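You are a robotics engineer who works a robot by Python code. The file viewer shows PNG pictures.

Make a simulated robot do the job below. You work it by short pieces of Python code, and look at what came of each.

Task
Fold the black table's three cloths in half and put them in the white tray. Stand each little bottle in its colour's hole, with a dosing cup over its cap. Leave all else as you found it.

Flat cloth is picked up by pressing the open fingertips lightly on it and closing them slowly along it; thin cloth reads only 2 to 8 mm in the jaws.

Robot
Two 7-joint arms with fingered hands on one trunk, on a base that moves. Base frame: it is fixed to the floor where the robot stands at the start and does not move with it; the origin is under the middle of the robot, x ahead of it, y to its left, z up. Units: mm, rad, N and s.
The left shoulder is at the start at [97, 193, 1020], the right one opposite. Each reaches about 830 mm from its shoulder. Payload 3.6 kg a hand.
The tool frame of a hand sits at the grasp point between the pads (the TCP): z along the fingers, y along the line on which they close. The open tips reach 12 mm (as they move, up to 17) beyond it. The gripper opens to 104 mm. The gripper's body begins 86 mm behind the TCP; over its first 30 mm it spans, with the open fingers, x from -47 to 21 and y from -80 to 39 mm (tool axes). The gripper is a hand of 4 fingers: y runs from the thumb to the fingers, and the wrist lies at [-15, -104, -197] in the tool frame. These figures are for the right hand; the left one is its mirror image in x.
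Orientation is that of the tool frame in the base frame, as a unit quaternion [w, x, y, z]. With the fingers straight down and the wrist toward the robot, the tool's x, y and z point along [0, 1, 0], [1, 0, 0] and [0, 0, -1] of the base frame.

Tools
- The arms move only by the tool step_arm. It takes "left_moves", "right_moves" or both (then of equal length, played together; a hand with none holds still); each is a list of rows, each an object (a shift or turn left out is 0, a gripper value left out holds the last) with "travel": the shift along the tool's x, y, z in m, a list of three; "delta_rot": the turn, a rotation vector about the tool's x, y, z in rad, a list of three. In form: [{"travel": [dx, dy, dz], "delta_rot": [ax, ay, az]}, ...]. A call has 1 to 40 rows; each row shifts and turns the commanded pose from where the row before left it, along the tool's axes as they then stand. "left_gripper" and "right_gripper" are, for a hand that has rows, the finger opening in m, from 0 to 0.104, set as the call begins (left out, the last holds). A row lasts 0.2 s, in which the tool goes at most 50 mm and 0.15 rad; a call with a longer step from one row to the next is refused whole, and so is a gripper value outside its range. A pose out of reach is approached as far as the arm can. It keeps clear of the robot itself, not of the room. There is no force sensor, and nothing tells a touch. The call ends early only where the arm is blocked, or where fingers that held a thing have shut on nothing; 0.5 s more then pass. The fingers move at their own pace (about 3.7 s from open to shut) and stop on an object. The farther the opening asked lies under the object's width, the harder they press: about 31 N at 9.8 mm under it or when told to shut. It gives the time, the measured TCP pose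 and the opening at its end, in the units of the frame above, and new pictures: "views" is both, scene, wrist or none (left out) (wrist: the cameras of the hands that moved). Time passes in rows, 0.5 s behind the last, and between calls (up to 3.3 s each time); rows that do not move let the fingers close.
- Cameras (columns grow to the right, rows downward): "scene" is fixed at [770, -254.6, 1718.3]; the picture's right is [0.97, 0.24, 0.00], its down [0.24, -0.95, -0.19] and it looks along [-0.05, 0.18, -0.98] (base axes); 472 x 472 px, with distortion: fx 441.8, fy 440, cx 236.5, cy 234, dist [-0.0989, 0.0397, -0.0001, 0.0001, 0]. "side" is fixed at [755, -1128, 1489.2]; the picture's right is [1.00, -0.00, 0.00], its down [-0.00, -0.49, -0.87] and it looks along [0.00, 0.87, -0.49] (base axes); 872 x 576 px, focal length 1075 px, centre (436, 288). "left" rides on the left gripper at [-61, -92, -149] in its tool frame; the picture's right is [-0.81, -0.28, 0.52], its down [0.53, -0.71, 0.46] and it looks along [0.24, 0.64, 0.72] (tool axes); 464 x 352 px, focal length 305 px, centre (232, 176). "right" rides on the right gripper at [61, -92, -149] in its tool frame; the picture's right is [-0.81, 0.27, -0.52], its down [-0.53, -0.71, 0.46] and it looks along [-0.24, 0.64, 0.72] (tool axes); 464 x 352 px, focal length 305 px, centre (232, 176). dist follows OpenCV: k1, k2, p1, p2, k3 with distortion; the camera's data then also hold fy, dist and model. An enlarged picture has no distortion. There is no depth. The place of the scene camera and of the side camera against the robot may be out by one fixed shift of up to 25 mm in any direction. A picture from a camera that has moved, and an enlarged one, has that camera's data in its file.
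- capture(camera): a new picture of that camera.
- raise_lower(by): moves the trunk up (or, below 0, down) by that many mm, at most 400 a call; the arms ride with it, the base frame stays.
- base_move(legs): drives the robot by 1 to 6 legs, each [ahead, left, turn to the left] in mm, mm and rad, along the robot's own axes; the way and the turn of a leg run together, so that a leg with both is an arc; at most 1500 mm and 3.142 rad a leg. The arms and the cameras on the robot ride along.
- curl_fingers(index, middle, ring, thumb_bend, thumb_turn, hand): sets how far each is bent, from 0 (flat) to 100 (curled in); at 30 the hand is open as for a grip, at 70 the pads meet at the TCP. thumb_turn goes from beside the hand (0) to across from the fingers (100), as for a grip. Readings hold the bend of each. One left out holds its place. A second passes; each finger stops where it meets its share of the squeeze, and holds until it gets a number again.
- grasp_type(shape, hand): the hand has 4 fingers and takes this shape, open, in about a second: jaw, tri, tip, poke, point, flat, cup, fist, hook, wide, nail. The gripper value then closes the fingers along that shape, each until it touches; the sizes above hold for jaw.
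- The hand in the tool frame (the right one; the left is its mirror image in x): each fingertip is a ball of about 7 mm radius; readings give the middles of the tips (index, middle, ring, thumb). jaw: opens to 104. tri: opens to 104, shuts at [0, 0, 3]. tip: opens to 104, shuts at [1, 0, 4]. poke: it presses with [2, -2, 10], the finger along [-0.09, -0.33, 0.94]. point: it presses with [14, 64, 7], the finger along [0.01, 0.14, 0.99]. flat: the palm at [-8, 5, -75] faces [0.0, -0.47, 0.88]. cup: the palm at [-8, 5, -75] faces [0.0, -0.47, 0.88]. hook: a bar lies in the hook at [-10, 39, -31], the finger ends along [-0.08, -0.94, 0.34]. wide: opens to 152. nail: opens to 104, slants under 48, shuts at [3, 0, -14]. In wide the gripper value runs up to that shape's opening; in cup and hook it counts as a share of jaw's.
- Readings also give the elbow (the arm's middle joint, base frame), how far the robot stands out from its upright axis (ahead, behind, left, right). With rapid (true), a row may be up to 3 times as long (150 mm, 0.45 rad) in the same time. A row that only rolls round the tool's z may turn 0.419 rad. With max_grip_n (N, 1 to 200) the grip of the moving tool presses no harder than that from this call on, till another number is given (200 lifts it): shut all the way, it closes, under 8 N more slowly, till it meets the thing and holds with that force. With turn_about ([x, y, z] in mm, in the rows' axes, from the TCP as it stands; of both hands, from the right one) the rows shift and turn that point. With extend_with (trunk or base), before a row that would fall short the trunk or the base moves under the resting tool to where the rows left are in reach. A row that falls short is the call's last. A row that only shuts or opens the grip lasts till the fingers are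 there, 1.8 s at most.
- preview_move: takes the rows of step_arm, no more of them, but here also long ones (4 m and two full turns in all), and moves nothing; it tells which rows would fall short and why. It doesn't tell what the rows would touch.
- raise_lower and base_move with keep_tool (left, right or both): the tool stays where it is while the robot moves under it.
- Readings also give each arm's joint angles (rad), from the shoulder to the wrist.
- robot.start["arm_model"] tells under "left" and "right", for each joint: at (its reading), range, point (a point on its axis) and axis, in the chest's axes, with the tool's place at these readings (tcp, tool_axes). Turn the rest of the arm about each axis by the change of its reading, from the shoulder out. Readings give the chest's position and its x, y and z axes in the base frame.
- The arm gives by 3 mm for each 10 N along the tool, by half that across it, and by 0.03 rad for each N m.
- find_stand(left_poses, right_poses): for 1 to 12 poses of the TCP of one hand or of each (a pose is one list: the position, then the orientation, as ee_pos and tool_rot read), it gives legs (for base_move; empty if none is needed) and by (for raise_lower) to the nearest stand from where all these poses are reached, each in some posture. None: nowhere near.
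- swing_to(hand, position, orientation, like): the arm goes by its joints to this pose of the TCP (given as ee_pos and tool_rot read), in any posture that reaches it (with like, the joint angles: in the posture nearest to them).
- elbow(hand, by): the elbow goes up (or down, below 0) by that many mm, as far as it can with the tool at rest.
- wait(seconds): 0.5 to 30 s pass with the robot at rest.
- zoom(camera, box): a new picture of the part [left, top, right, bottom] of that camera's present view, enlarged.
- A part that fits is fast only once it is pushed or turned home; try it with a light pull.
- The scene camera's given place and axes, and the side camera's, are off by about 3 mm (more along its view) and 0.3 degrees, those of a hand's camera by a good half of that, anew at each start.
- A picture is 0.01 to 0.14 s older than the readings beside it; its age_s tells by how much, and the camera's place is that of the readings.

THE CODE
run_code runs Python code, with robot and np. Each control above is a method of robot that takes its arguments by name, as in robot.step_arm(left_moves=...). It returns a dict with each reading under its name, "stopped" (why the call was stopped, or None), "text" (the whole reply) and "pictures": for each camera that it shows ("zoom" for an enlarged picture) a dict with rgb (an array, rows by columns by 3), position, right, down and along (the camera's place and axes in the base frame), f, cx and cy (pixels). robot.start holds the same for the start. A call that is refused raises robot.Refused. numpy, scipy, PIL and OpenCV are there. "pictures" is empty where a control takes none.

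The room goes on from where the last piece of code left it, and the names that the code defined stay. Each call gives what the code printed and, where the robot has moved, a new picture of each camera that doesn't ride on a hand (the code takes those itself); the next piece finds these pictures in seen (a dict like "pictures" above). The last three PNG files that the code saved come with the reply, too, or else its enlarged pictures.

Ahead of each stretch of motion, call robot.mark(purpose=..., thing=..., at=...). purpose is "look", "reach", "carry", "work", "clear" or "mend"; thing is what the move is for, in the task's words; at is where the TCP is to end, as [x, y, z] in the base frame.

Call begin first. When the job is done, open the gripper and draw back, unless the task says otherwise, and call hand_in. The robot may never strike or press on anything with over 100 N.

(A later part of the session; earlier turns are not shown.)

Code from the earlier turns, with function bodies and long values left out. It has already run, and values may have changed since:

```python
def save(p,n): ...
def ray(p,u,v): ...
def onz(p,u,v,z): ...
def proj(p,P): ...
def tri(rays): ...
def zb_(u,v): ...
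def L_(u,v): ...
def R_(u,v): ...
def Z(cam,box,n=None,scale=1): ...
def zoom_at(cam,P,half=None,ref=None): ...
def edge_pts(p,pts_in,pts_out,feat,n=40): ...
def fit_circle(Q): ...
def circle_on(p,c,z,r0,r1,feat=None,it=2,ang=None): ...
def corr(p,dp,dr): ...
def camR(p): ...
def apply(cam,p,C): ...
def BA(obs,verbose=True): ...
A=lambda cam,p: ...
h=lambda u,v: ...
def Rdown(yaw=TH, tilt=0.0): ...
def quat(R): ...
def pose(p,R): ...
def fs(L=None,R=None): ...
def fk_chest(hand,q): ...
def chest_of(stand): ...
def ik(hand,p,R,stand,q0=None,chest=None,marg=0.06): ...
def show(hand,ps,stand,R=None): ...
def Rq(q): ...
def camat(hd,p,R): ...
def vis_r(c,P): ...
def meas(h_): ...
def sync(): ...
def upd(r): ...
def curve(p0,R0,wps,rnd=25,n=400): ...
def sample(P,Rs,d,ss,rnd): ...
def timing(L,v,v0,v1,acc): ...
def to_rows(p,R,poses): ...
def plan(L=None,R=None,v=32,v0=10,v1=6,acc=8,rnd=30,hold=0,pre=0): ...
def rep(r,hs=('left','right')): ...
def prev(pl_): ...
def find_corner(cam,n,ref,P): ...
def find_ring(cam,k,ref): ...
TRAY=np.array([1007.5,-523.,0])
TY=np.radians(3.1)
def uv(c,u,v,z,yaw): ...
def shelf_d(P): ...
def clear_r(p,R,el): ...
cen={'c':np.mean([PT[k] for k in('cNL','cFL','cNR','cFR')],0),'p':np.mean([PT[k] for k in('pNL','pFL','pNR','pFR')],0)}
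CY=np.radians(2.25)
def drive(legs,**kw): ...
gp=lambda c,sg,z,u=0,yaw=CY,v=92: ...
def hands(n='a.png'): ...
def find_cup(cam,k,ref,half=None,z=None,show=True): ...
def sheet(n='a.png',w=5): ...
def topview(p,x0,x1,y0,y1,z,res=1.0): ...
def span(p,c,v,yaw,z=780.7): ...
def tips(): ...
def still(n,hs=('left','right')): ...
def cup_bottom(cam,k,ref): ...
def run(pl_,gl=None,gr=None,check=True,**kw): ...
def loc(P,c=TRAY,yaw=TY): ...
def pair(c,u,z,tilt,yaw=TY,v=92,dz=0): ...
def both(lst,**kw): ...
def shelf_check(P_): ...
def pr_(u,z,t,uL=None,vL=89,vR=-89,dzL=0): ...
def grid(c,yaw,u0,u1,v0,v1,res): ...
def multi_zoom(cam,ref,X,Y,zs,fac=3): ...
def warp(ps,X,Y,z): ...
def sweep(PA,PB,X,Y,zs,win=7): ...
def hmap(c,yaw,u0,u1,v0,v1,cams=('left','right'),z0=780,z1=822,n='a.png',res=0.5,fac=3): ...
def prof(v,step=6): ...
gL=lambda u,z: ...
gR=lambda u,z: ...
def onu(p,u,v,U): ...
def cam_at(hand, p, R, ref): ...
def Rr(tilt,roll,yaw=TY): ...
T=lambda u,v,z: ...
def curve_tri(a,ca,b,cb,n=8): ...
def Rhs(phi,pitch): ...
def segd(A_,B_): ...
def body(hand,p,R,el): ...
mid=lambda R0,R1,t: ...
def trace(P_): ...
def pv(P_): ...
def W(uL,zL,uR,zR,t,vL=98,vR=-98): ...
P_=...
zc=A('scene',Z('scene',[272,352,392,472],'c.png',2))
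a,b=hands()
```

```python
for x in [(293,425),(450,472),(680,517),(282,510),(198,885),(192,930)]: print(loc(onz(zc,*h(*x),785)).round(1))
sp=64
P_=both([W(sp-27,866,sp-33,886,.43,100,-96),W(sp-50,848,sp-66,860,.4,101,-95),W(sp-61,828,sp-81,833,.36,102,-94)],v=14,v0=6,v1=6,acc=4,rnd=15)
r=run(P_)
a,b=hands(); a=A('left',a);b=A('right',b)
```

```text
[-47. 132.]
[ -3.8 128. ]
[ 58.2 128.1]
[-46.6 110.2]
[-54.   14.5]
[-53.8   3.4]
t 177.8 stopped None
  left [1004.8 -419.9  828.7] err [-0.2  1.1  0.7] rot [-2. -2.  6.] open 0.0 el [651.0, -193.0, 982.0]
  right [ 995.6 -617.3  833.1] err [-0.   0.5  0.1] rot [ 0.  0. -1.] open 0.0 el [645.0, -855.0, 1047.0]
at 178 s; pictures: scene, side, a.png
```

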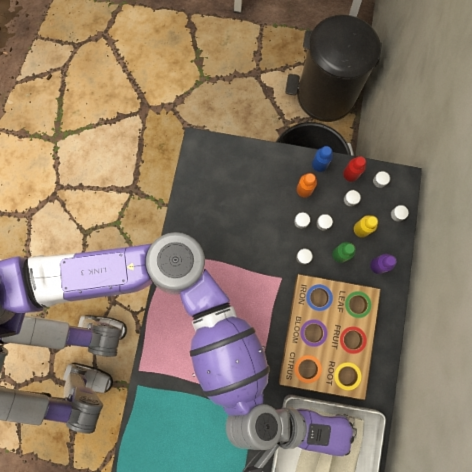

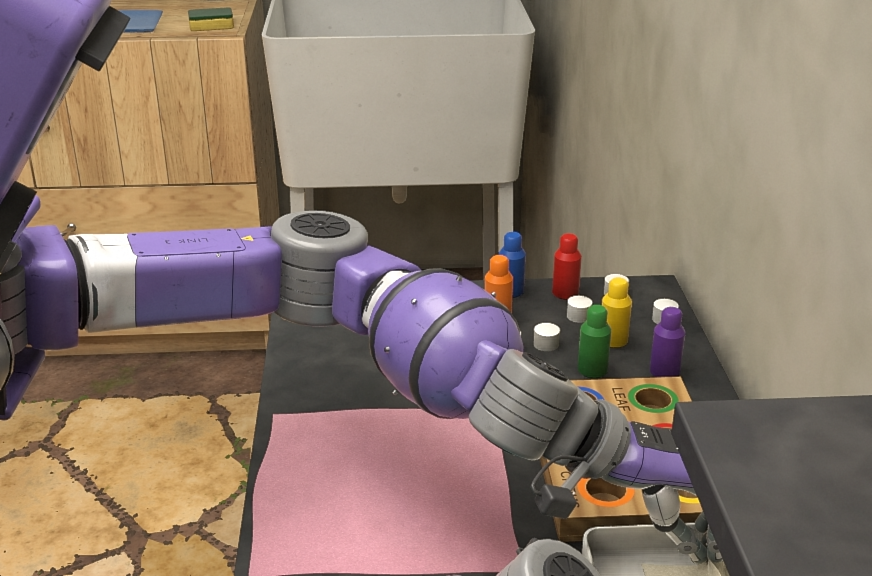

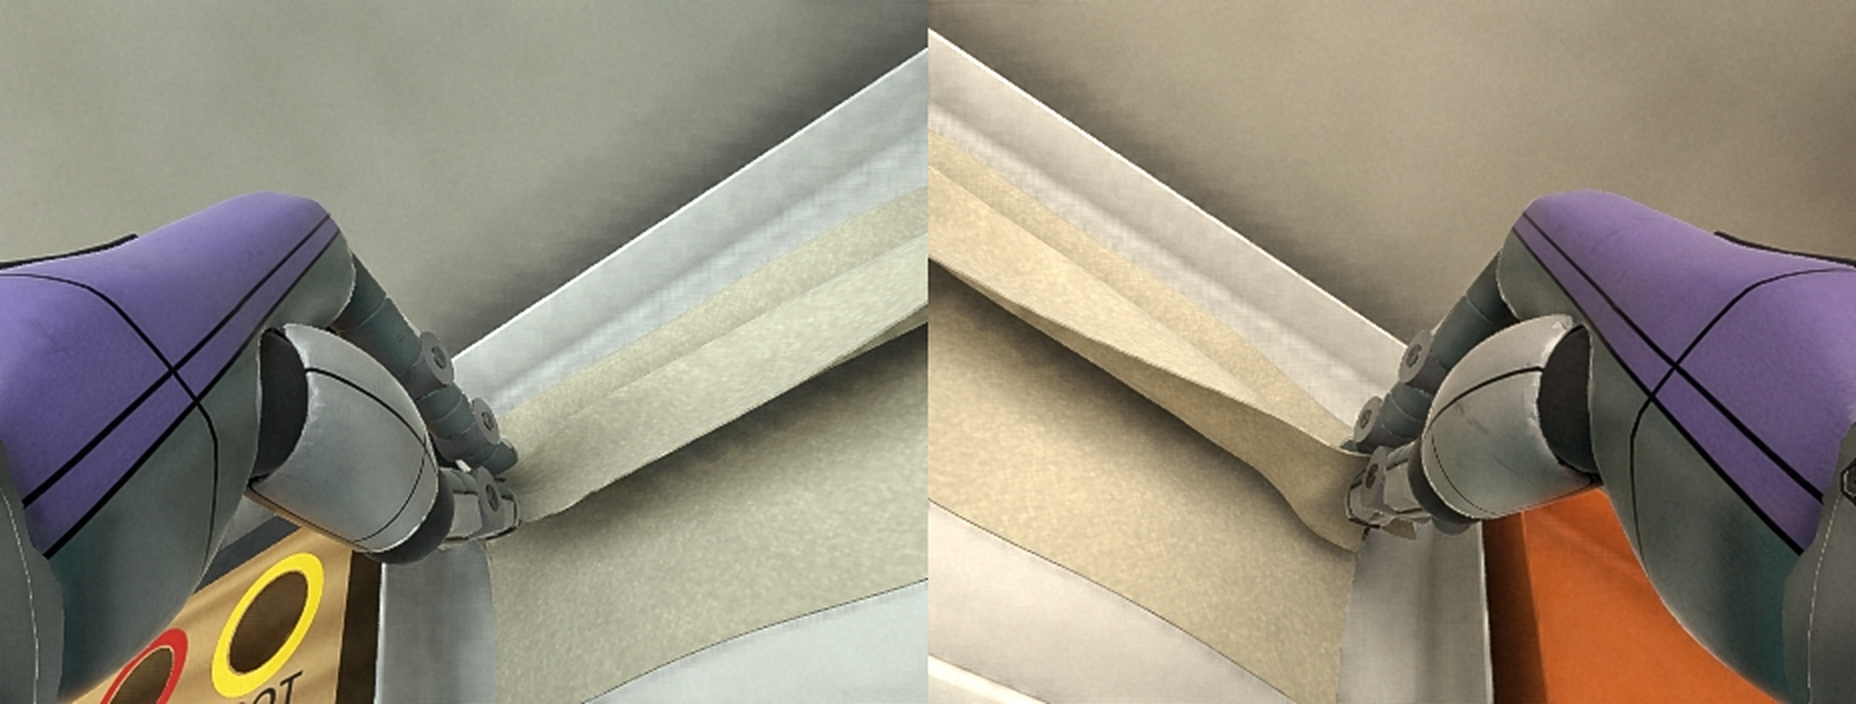

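```python
for x in [(930,500),(1100,580),(1298,700),(1335,700),(1355,570)]: print('R',x,loc(onz(b,*h(x[0]-928,x[1]),785)).round(0))
for x in [(585,702),(750,632),(925,580),(497,700),(492,580)]: print('L',x,loc(onz(a,*h(*x),785)).round(0))
print('fold',curve_tri(a,[h(*x) for x in [(700,305),(820,238),(925,187)]],b,[h(x-928,y) for x,y in [(930,130),(1080,230),(1230,335),(1330,415)]],4).round(0))
print('edge',curve_tri(a,[h(*x) for x in [(750,410),(850,352),(925,303)]],b,[h(x-928,y) for x,y in [(930,258),(1100,338),(1280,415),(1365,455)]],4).round(0))
us,vs,Hm,Sc=hmap(TRAY,TY,-100,100,-150,150,z0=782,z1=840,n='c.png')
for v in (40,0,-40):
    i=np.argmin(abs(vs-v)); print(v,[(int(us[j]),int(Hm[i,j])) for j in range(120,380,12) if Sc[i,j]>0.35])
```

```text
R (930, 500) [-54.   3.]
R (1100, 580) [-54. -41.]
R (1298, 700) [ -61. -103.]
R (1335, 700) [ -56. -114.]
R (1355, 570) [ -11. -114.]
L (585, 702) [-47. 104.]
L (750, 632) [-48.  59.]
L (925, 580) [-53.  20.]
L (497, 700) [-36. 131.]
L (492, 580) [  4. 127.]
fold [[ 73.  17. 788.   0.]
 [130. -29. 746.   0.]
 [ 54. -34. 798.   0.]
 [  2. -31. 834.   0.]]
edge [[-23.  31. 824.   0.]
 [-28.  17. 830.   0.]
 [-32.   5. 835.   0.]
 [-32.  -7. 836.   0.]]
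40 [(-22, 815), (-16, 813), (-10, 811), (-4, 832), (2, 827), (8, 822), (14, 821), (20, 815), (44, 799), (50, 801), (56, 801), (68, 804), (74, 804), (80, 797), (86, 796)]
0 [(-22, 829), (-16, 829), (-10, 829), (-4, 784), (2, 784), (8, 786), (14, 784), (20, 782), (44, 797), (50, 798), (56, 800), (68, 803), (74, 803), (80, 797), (86, 796)]
-40 [(38, 792), (44, 792), (50, 796), (56, 796), (62, 796)]
at 178 s; pictures: c.png
```

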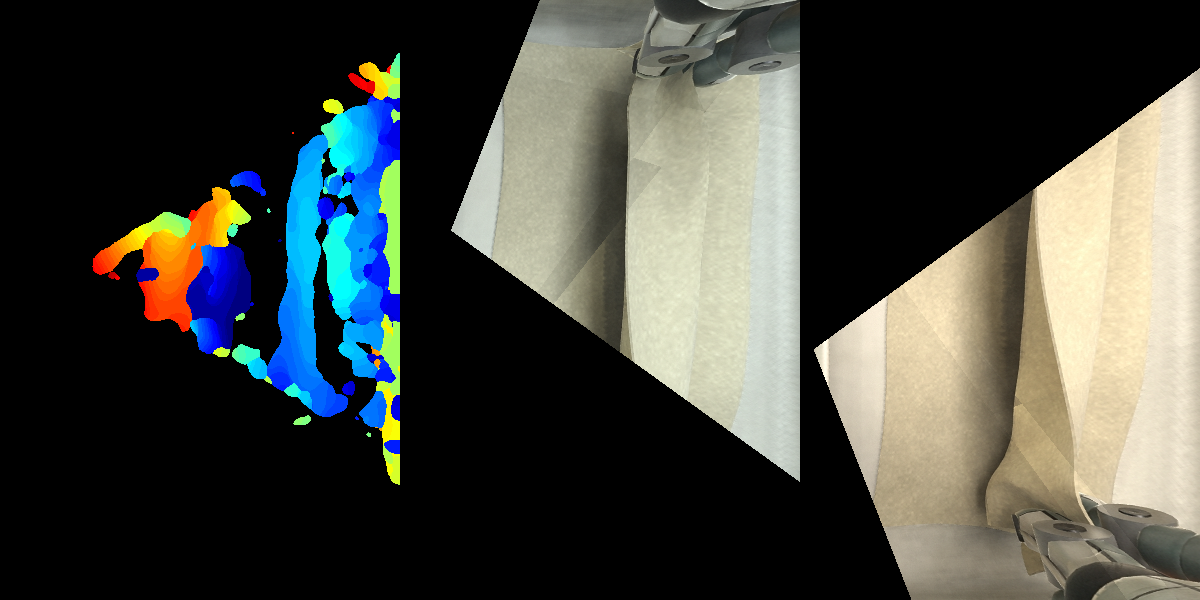

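```python
robot.mark(purpose='work',thing='cream cloth',at=[float(x) for x in T(-22,5,805)])
P_=both([W(-4,815,-32,819,.36,103,-92),W(-6,803,-40,804,.36,103,-92)],v=9,v0=5,v1=4,acc=3,rnd=10)
r=run(P_)
a,b=hands(); a=A('left',a);b=A('right',b)
```

```text
t 179.4 stopped None
  left [ 996.2 -419.7  803.8] err [0.3 0.8 0.8] rot [-2. -2.  6.] open 0.0 el [648.0, -189.0, 972.0]
  right [ 972.3 -616.9  804.2] err [-0.2  0.1  0.2] rot [ 2.  2. -1.] open 0.0 el [641.0, -865.0, 1031.0]
at 179 s; pictures: scene, side, a.png
```

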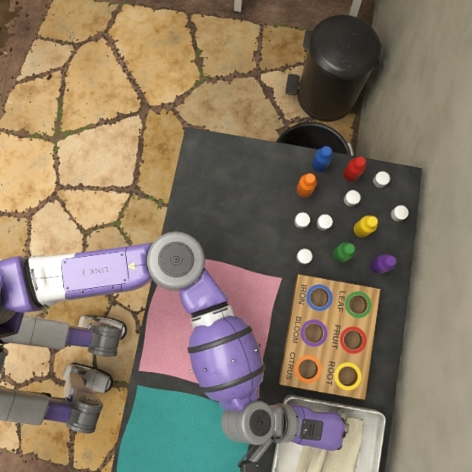

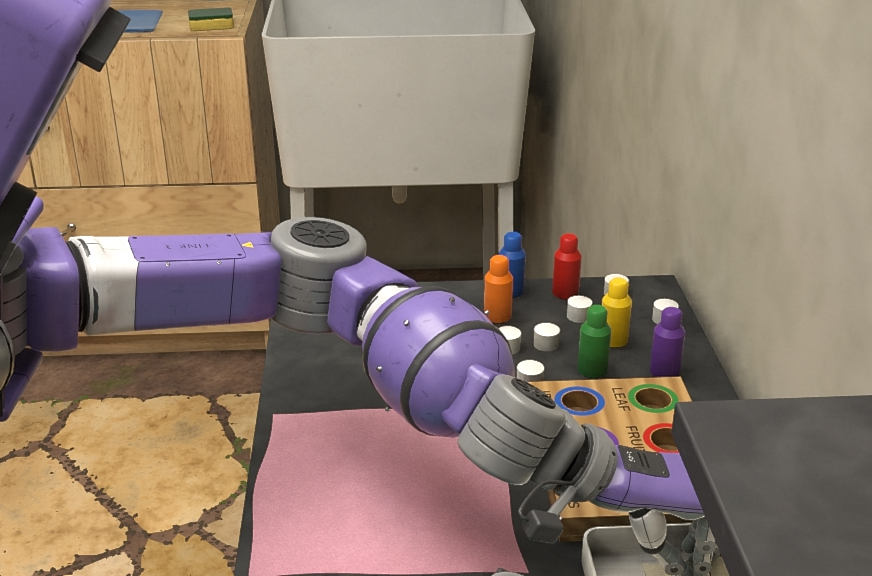

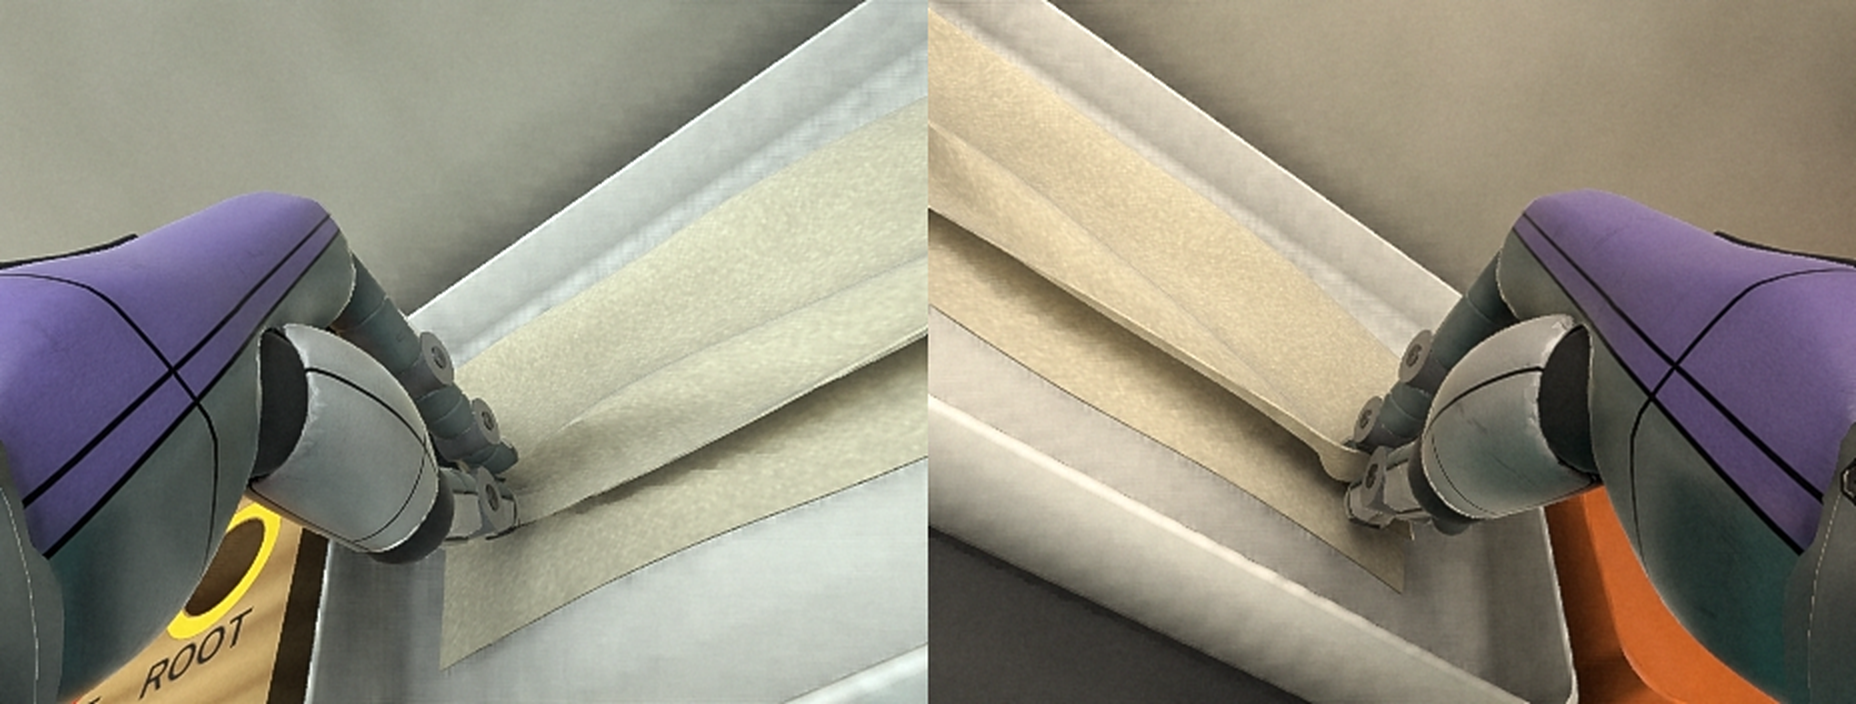

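```python
print('LL',loc(onz(a,*h(442,670),785)).round(0),'LR',loc(onz(b,*h(1403-928,592),785)).round(0),'mid',loc(onz(a,*h(925,456),785)).round(0))
print('edge',curve_tri(a,[h(*x) for x in [(750,418),(850,368),(925,335)]],b,[h(x-928,y) for x,y in [(930,207),(1100,313),(1310,445)]],4).round(0))
for z in (790,797,804): print(z,[loc(onz(a,*h(*x),z)).round(0).tolist() for x in [(525,523),(600,490),(700,440)]],[loc(onz(b,*h(x-928,y),z)).round(0).tolist() for x,y in [(1200,372),(1310,440),(1415,540)]])
print('fold',[loc(onz(a,*h(*x),799)).round(0).tolist() for x in [(455,368),(650,240),(925,98)]],[loc(onz(b,*h(x-928,y),797)).round(0).tolist() for x,y in [(930,10),(1200,190),(1400,355)]])
Z('left',[200,220,310,310],'b.png',1.5); Z('right',[170,200,270,300],'c.png',1.5)
```

```text
LL [-47. 132.] LR [ -59. -114.] mid [-53.   8.]
edge [[-29.  32. 793.   0.]
 [-30.  17. 794.   0.]
 [-32.   4. 795.   0.]
 [-36.  -7. 798.   0.]]
790 [[-20.0, 98.0], [-23.0, 74.0], [-24.0, 45.0]] [[-26.0, -32.0], [-27.0, -72.0], [-43.0, -114.0]]
797 [[-27.0, 95.0], [-29.0, 72.0], [-31.0, 44.0]] [[-35.0, -32.0], [-36.0, -69.0], [-51.0, -109.0]]
804 [[-34.0, 91.0], [-36.0, 70.0], [-38.0, 44.0]] [[-43.0, -32.0], [-45.0, -67.0], [-59.0, -104.0]]
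fold [[64.0, 110.0], [65.0, 21.0], [46.0, -66.0]] [[67.0, 119.0], [67.0, 8.0], [42.0, -97.0]]
at 179 s; pictures: b.png, c.png
```

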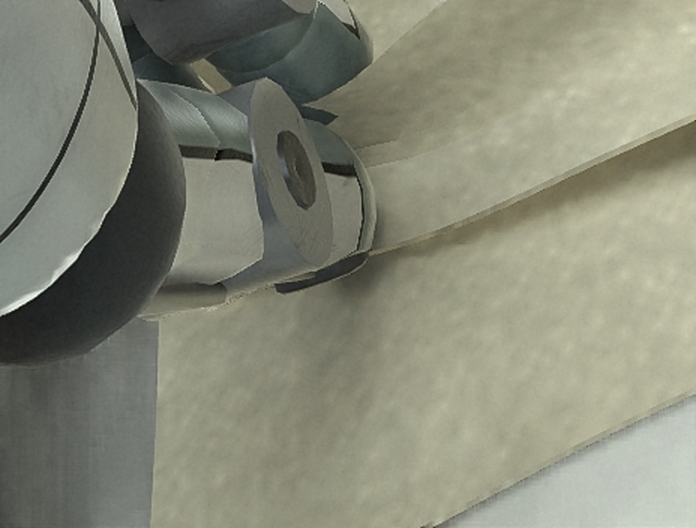

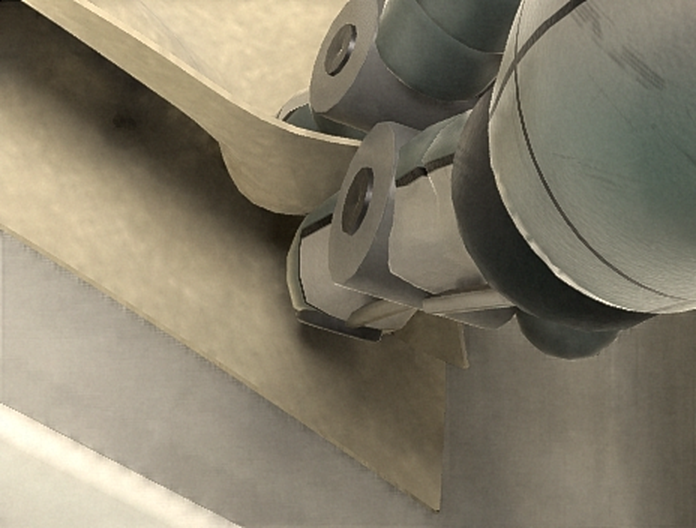

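```python
P_=both([W(-13,808,-46,809,.36,103,-92),W(-21,804,-50,805,.36,103,-92)],v=7,v0=5,v1=4,acc=3,rnd=10)
r=run(P_)
a,b=hands(); a=A('left',a);b=A('right',b)
```

```text
t 180.7 stopped None
  left [ 981.  -420.3  804.7] err [0.  1.  0.7] rot [-2. -2.  6.] open 0.0 el [644.0, -181.0, 971.0]
  right [ 962.3 -617.2  805.2] err [-0.2  0.4  0.2] rot [ 0.  0. -1.] open 0.0 el [637.0, -870.0, 1031.0]
at 181 s; pictures: scene, side, a.png
```

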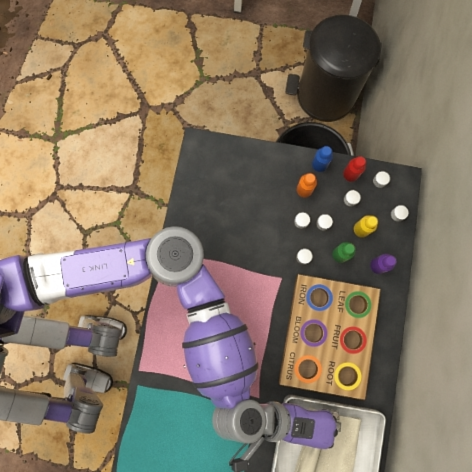

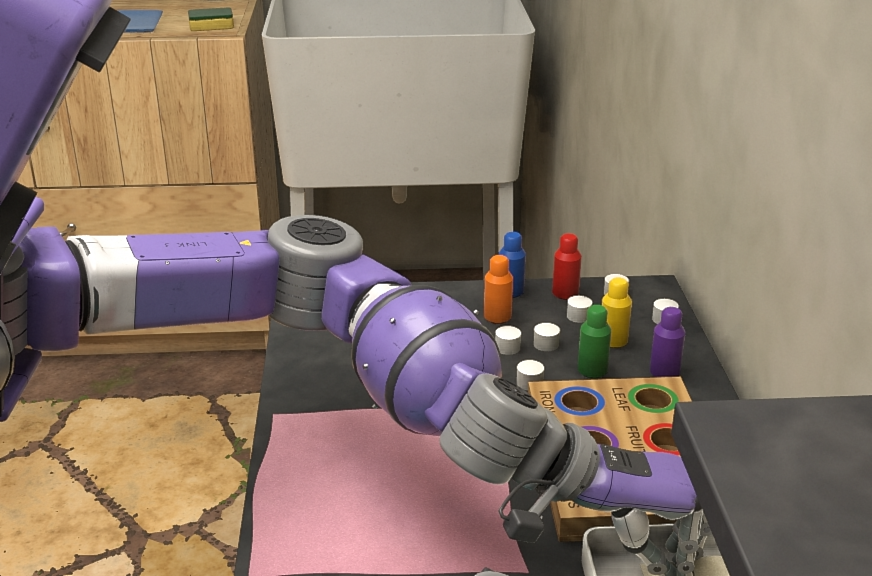

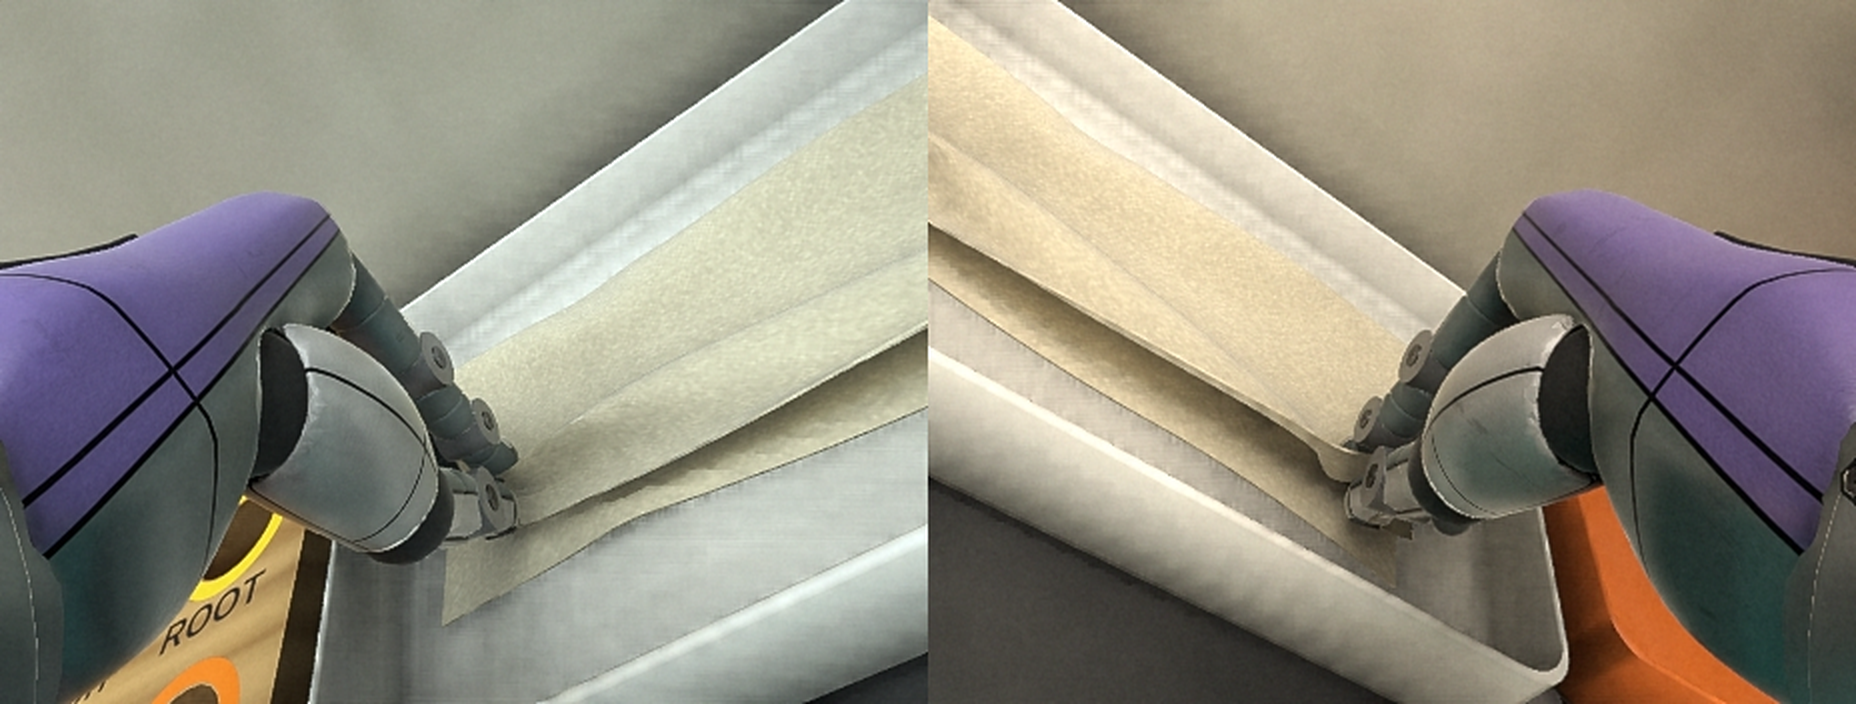

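```python
robot.mark(purpose='clear',thing='cream cloth',at=[float(x) for x in T(-45,5,835)])
P_=both([W(-24,815,-54,816,.33,103,-92),W(-34,838,-62,838,.3,102,-92)],v=14,v0=5,v1=12,acc=5,rnd=10,pre=2)
r=run(P_,gl=26,gr=26)
def tp(c,uL,uR,z,t=0.01,v=92): R=Rdown(CY,t); return (uv(c,uL,v,z,CY),R),(uv(c,uR,-v,z,CY),R)
hov=tp(cen['t'],-1.6+11.4,-3.6+11.4,812)
robot.mark(purpose='reach',thing='teal cloth',at=[float(x) for x in (hov[0][0]+hov[1][0])/2])
P_=both([W(-130,862,-140,862,.2,85,-100),tp(cen['t'],25,25,840,.03),hov],v=36,v0=12,v1=6,acc=8,rnd=40)
r=run(P_,gl=56,gr=56)
tips(); a,b=hands(); a=A('left',a);b=A('right',b); zc=A('scene',Z('scene',[272,372,392,472],'c.png',2))
```

```text
t 183.3 stopped None
  left [ 968.2 -421.6  838.3] err [0.2 1.4 0.3] rot [-2.  0.  6.] open 25.3 el [645.0, -178.0, 989.0]
  right [ 950.5 -617.8  838.4] err [-0.1  0.4  0.4] rot [-3.  5. -0.] open 25.6 el [633.0, -874.0, 1056.0]
t 185.7 stopped None
  left [ 741.8 -463.9  812.1] err [-0.1  0.5  0.1] rot [-2.  0.  6.] open 53.4 el [638.0, -165.0, 985.0]
  right [ 747.1 -648.1  812.9] err [-0.1  0.2  0.9] rot [-3.  1.  0.] open 55.4 el [573.0, -942.0, 1068.0]
left [48.0, 48.0, 48.0, 49.0, 100.0] [[777.2, -468.3, 807.9], [776.8, -451.4, 808.4], [777.1, -434.4, 812.2], [705.6, -465.3, 809.1]]
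right [48.0, 48.0, 49.0, 49.0, 100.0] [[781.6, -641.2, 809.2], [782.7, -658.3, 809.9], [783.2, -674.0, 813.1], [711.0, -649.5, 809.7]]
at 186 s; pictures: scene, side, a.png, c.png
```

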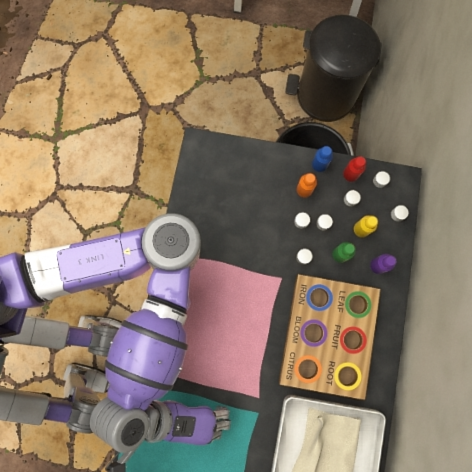

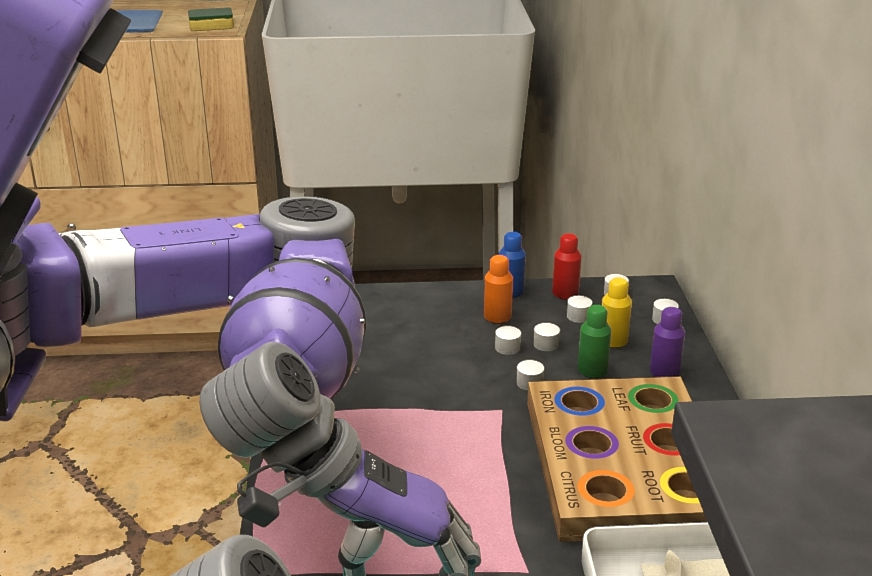

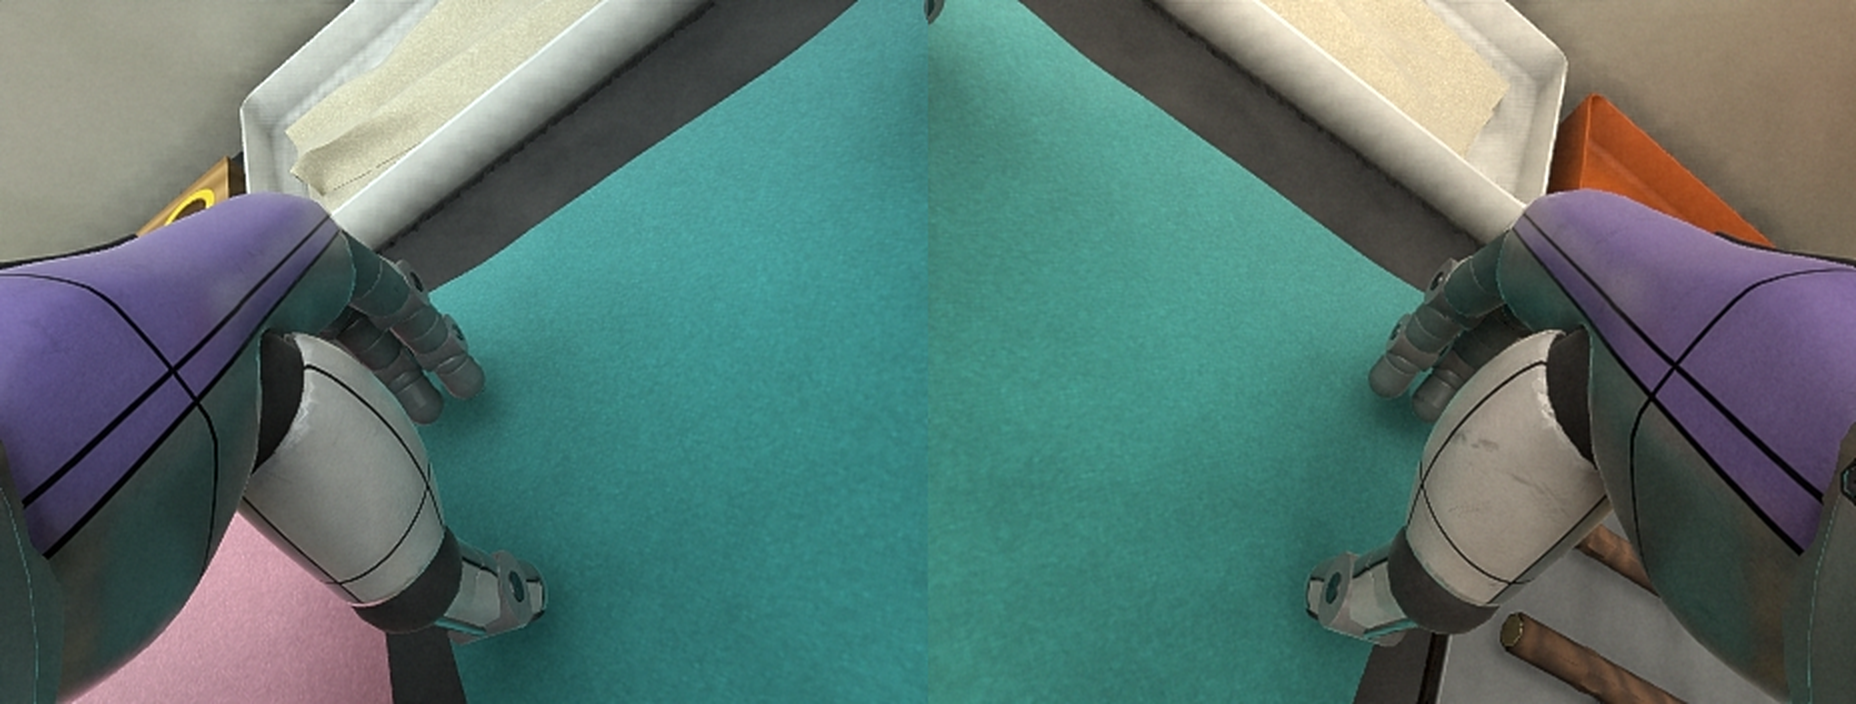

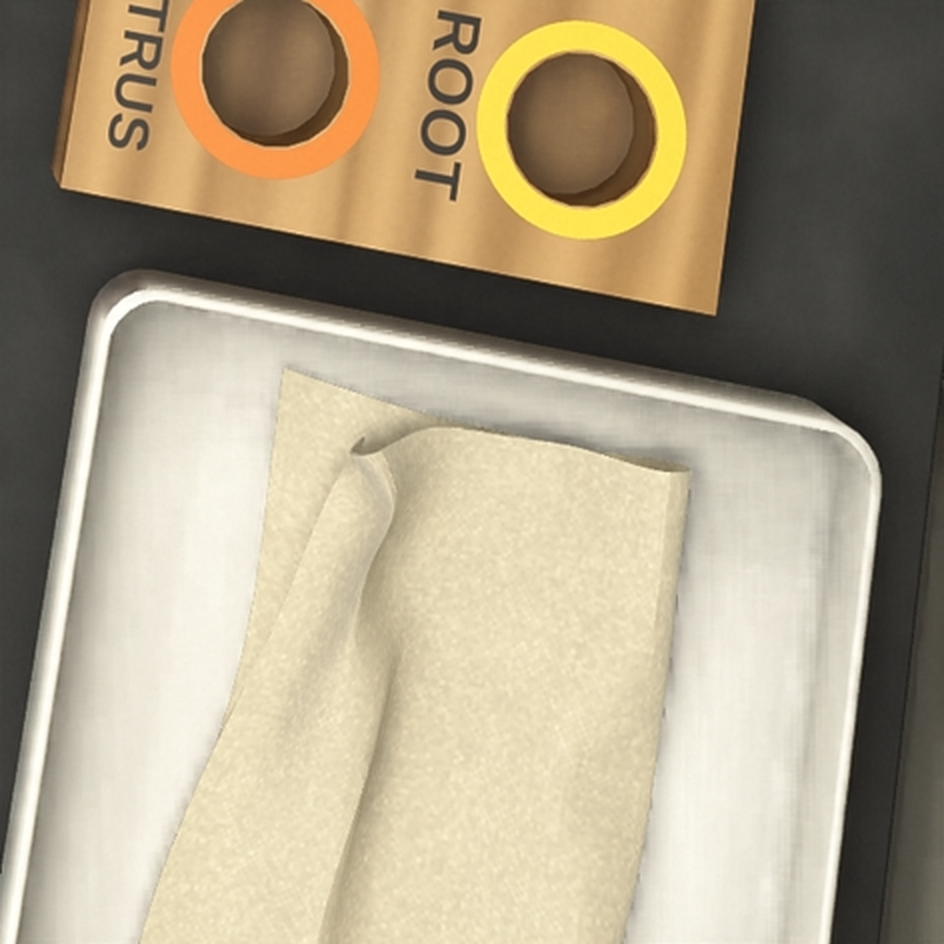

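```python
for nm,x,z in [('LL',(285,368),785),('TL',(366,438),787),('foldL',(690,470),800),('midedge',(142,940),787),('foldM',(622,940),800)]: print(nm,loc(onz(zc,*h(*x),z)).round(0))
zl=A('left',Z('left',[120,0,280,120],'a.png',2)); zr=A('right',Z('right',[160,0,320,120],'b.png',2)); zs=A('side',Z('side',[600,500,716,576],'c.png'))
```

```text
LL [-48. 133.]
TL [-25. 120.]
foldL [ 55. 130.]
midedge [-63. -10.]
foldM [53. 17.]
at 186 s; pictures: a.png, b.png, c.png
```

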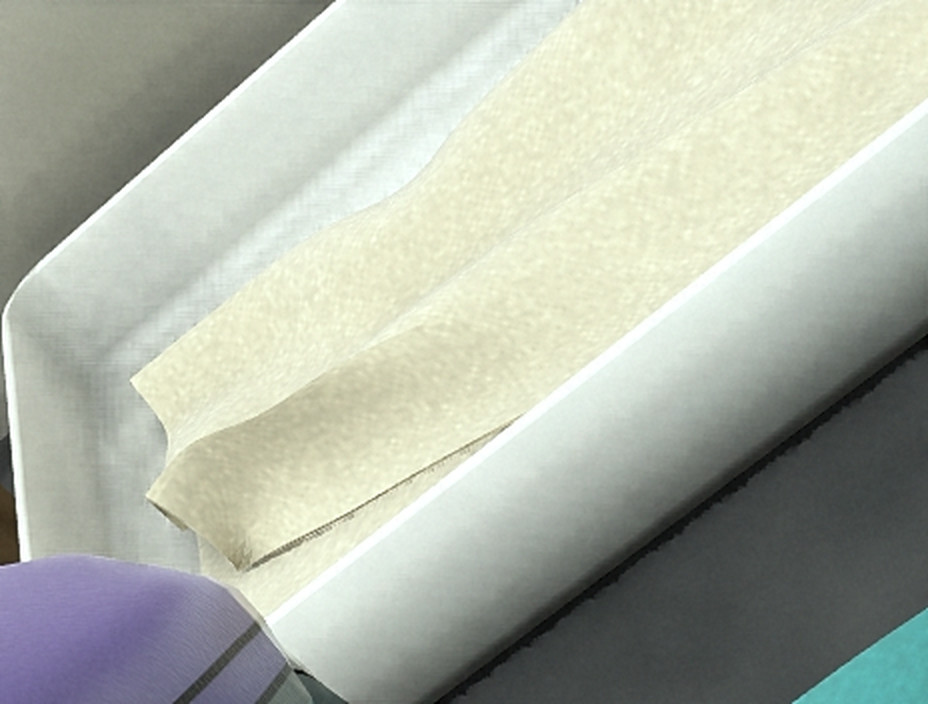

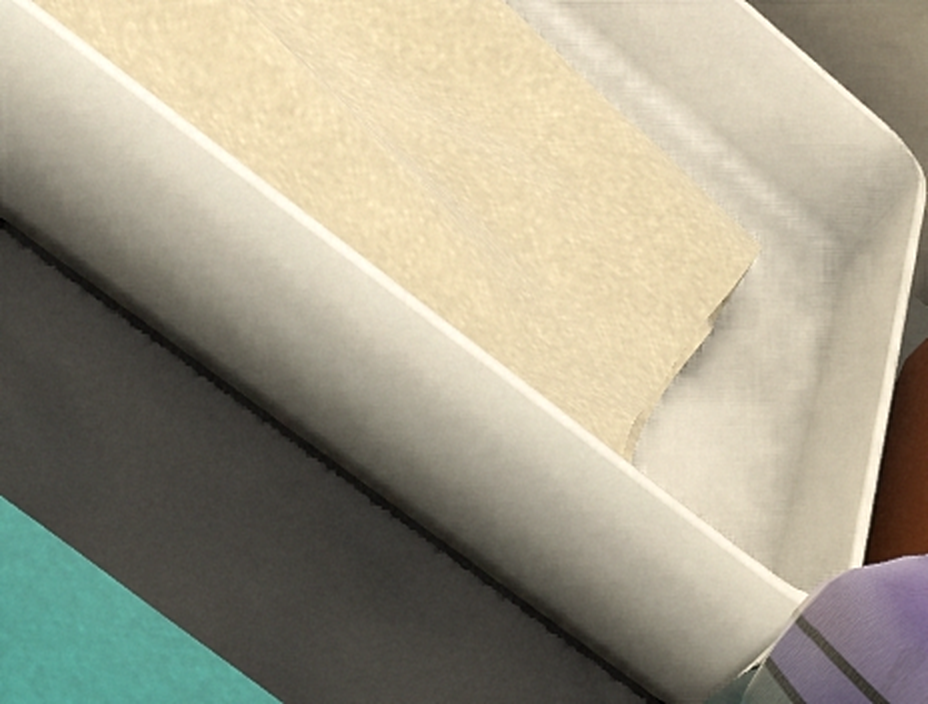

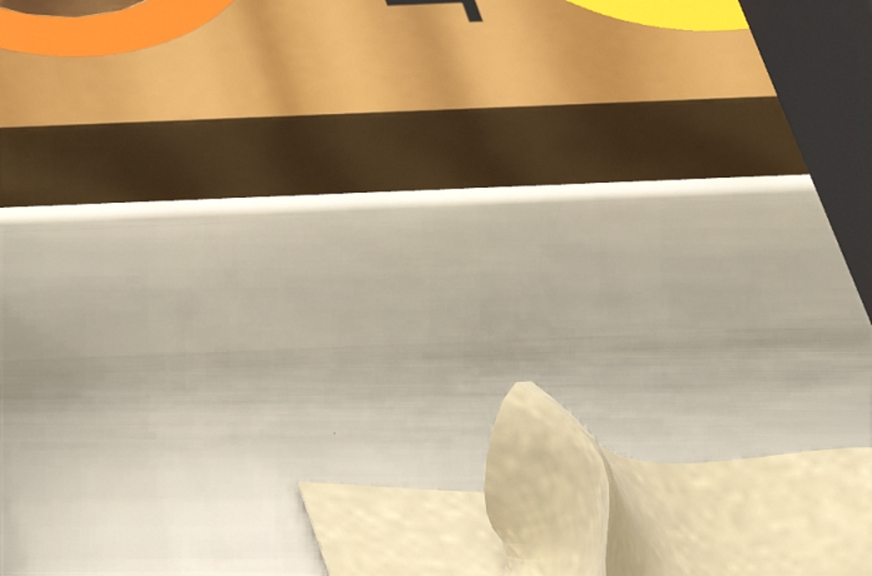

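```python
P,e=tri([ray(zc,*h(366,438)),ray(zl,*h(245,570))]); print('TL',loc(P),P[2],e)
P,e=tri([ray(zc,*h(352,453)),ray(zl,*h(147,495)),ray(zs,525,382)]); print('crest end',loc(P),P[2],e)
P,e=tri([ray(zc,*h(690,470)),ray(zl,*h(131,380))]); print('fold end',loc(P),P[2],e)
print('hem edge',[loc(onz(zc,*h(*x),787)).round(0).tolist() for x in [(340,480),(310,535),(280,600),(250,670),(225,720)]])
print('crest',curve_tri(zl,[h(*x) for x in[(147,495),(190,442),(300,382),(420,322),(600,198),(850,10)]],zc,[h(*x) for x in[(352,453),(385,490),(380,540),(355,620),(385,690),(365,780),(325,940)]],7).round(0))
print('foldR',loc(onz(zr,*h(760,243),797)),loc(onz(zr,*h(630,460),786)))
zc2=A('scene',Z('scene',[295,400,335,440],'c.png',2))
```

```text
TL [-24.2 119.2] 783.7302509443958 [0.1, 0.1]
crest end [-30.1 119.6] 811.7705572141806 [3.0, 0.2, 3.0]
fold end [ 56.1 129.6] 796.2431529799103 [0.3, 0.3]
hem edge [[-30.0, 108.0], [-36.0, 94.0], [-41.0, 77.0], [-46.0, 59.0], [-50.0, 46.0]]
crest [[-32. 119. 813.   0.]
 [-24.  93. 809.   0.]
 [-17.  67. 800.   0.]
 [-15.  39. 795.   0.]
 [-18.  12. 795.   0.]
 [-17.  -7. 791.   7.]
 [-16. -21. 786.  19.]]
foldR [  43.7 -119.7] [ -46.1 -111.8]
at 186 s; pictures: c.png
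```

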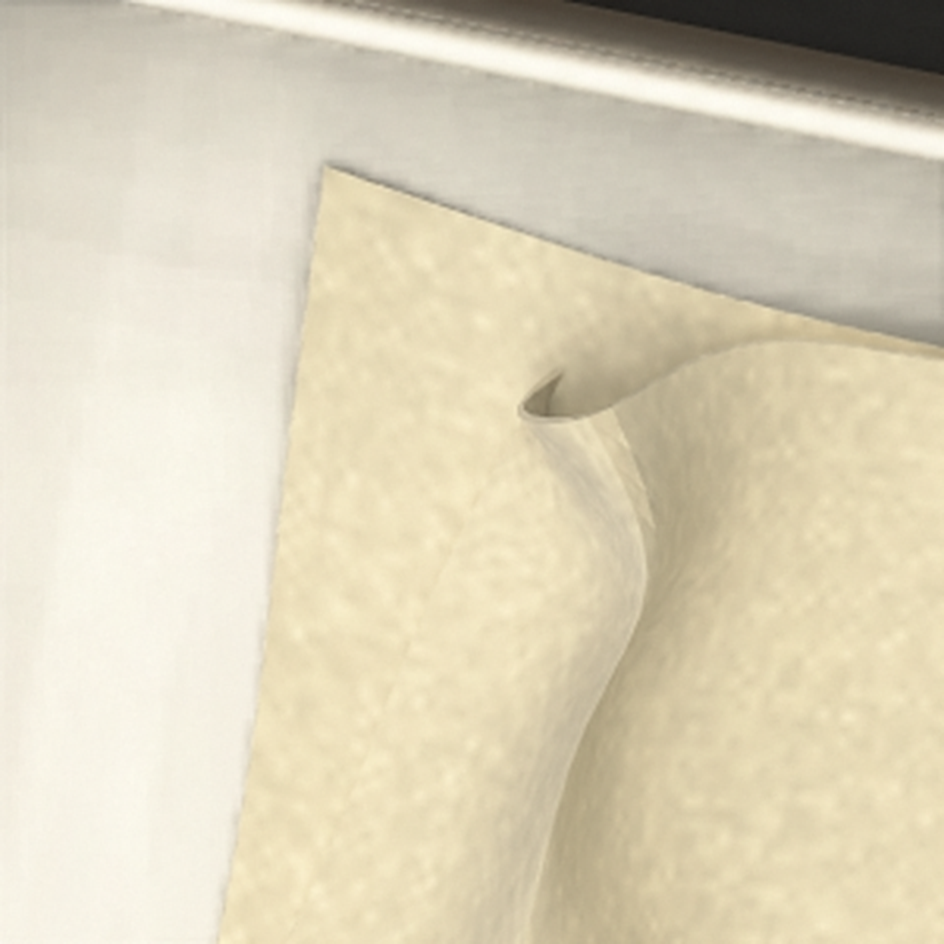

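```python
g=T(-24,101,804)
robot.mark(purpose='mend',thing='cream cloth corner',at=[float(x) for x in g])
P_=plan(L=[(T(-200,75,850),Rr(.08,0)),(T(-100,95,856),Rr(.15,0)),(T(-26,101,842),Rr(.15,0)),(g,Rr(.12,0))],v=40,v0=10,v1=6,acc=8,rnd=35)
r=run(P_,gl=34)
r=run(still(5,('left',)),gl=0,max_grip_n=8.5)
Z('left',[170,170,370,322],'a.png',2)
```

```text
t 188.3 stopped None
  left [ 977.9 -422.5  804. ] err [-0.2  0.9  0. ] rot [-2. -3.  1.] open 32.3 el [655.0, -200.0, 984.0]
t 190.2 stopped None
  left [ 977.9 -422.4  804.6] err [-0.2  1.   0.6] rot [-2. -3.  1.] open 0.0 el [655.0, -200.0, 984.0]
at 190 s; pictures: scene, side, a.png
```

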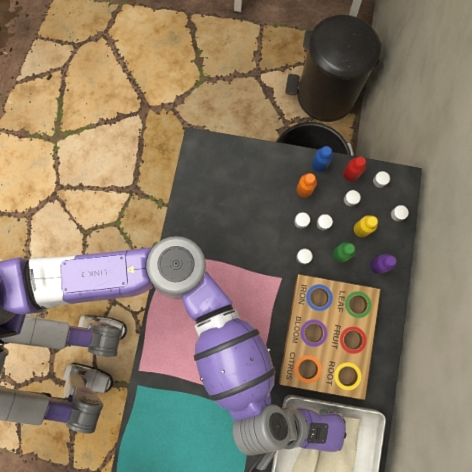

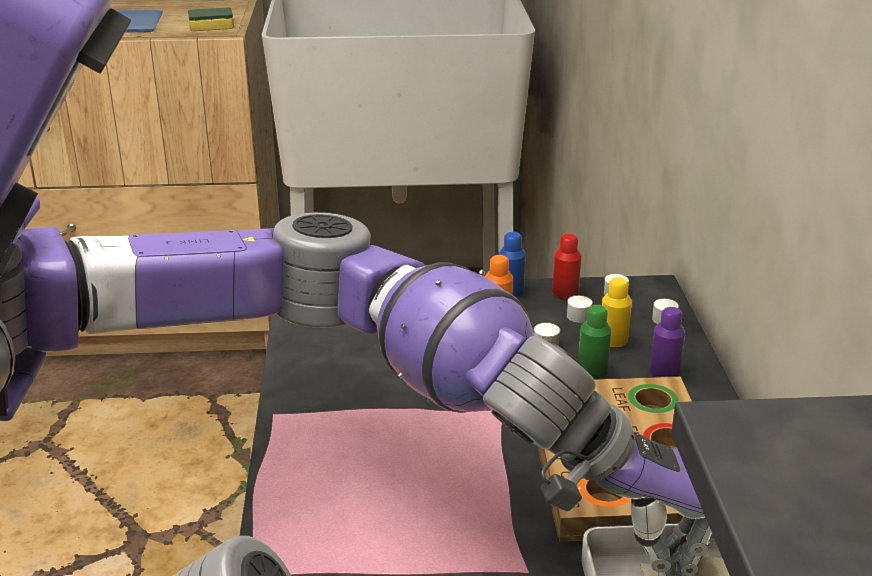

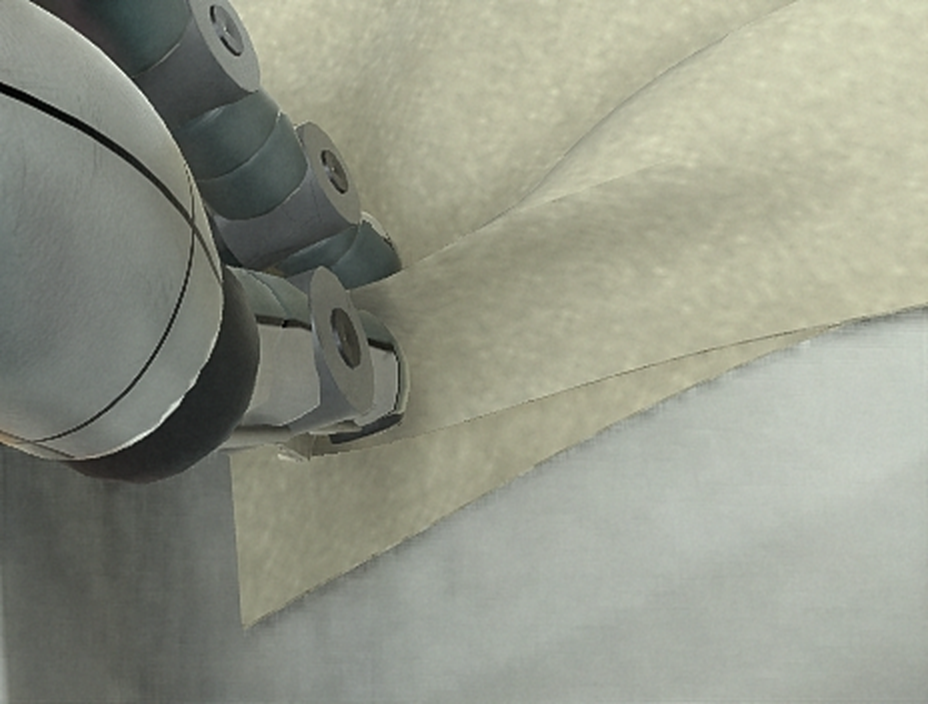

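```python
P_=plan(L=[(T(-21,104,832),Rr(.3,0))],v=12,v0=6,v1=6,acc=5)
r=run(P_)
Z('left',[170,170,370,322],'a.png',2); Z('side',[620,500,736,576],'b.png')
```

```text
t 191.6 stopped None
  left [ 980.6 -419.6  832.4] err [-0.3  0.7  0.4] rot [ 1.  2. -2.] open 0.0 el [647.0, -183.0, 988.0]
at 192 s; pictures: scene, side, a.png, b.png
```

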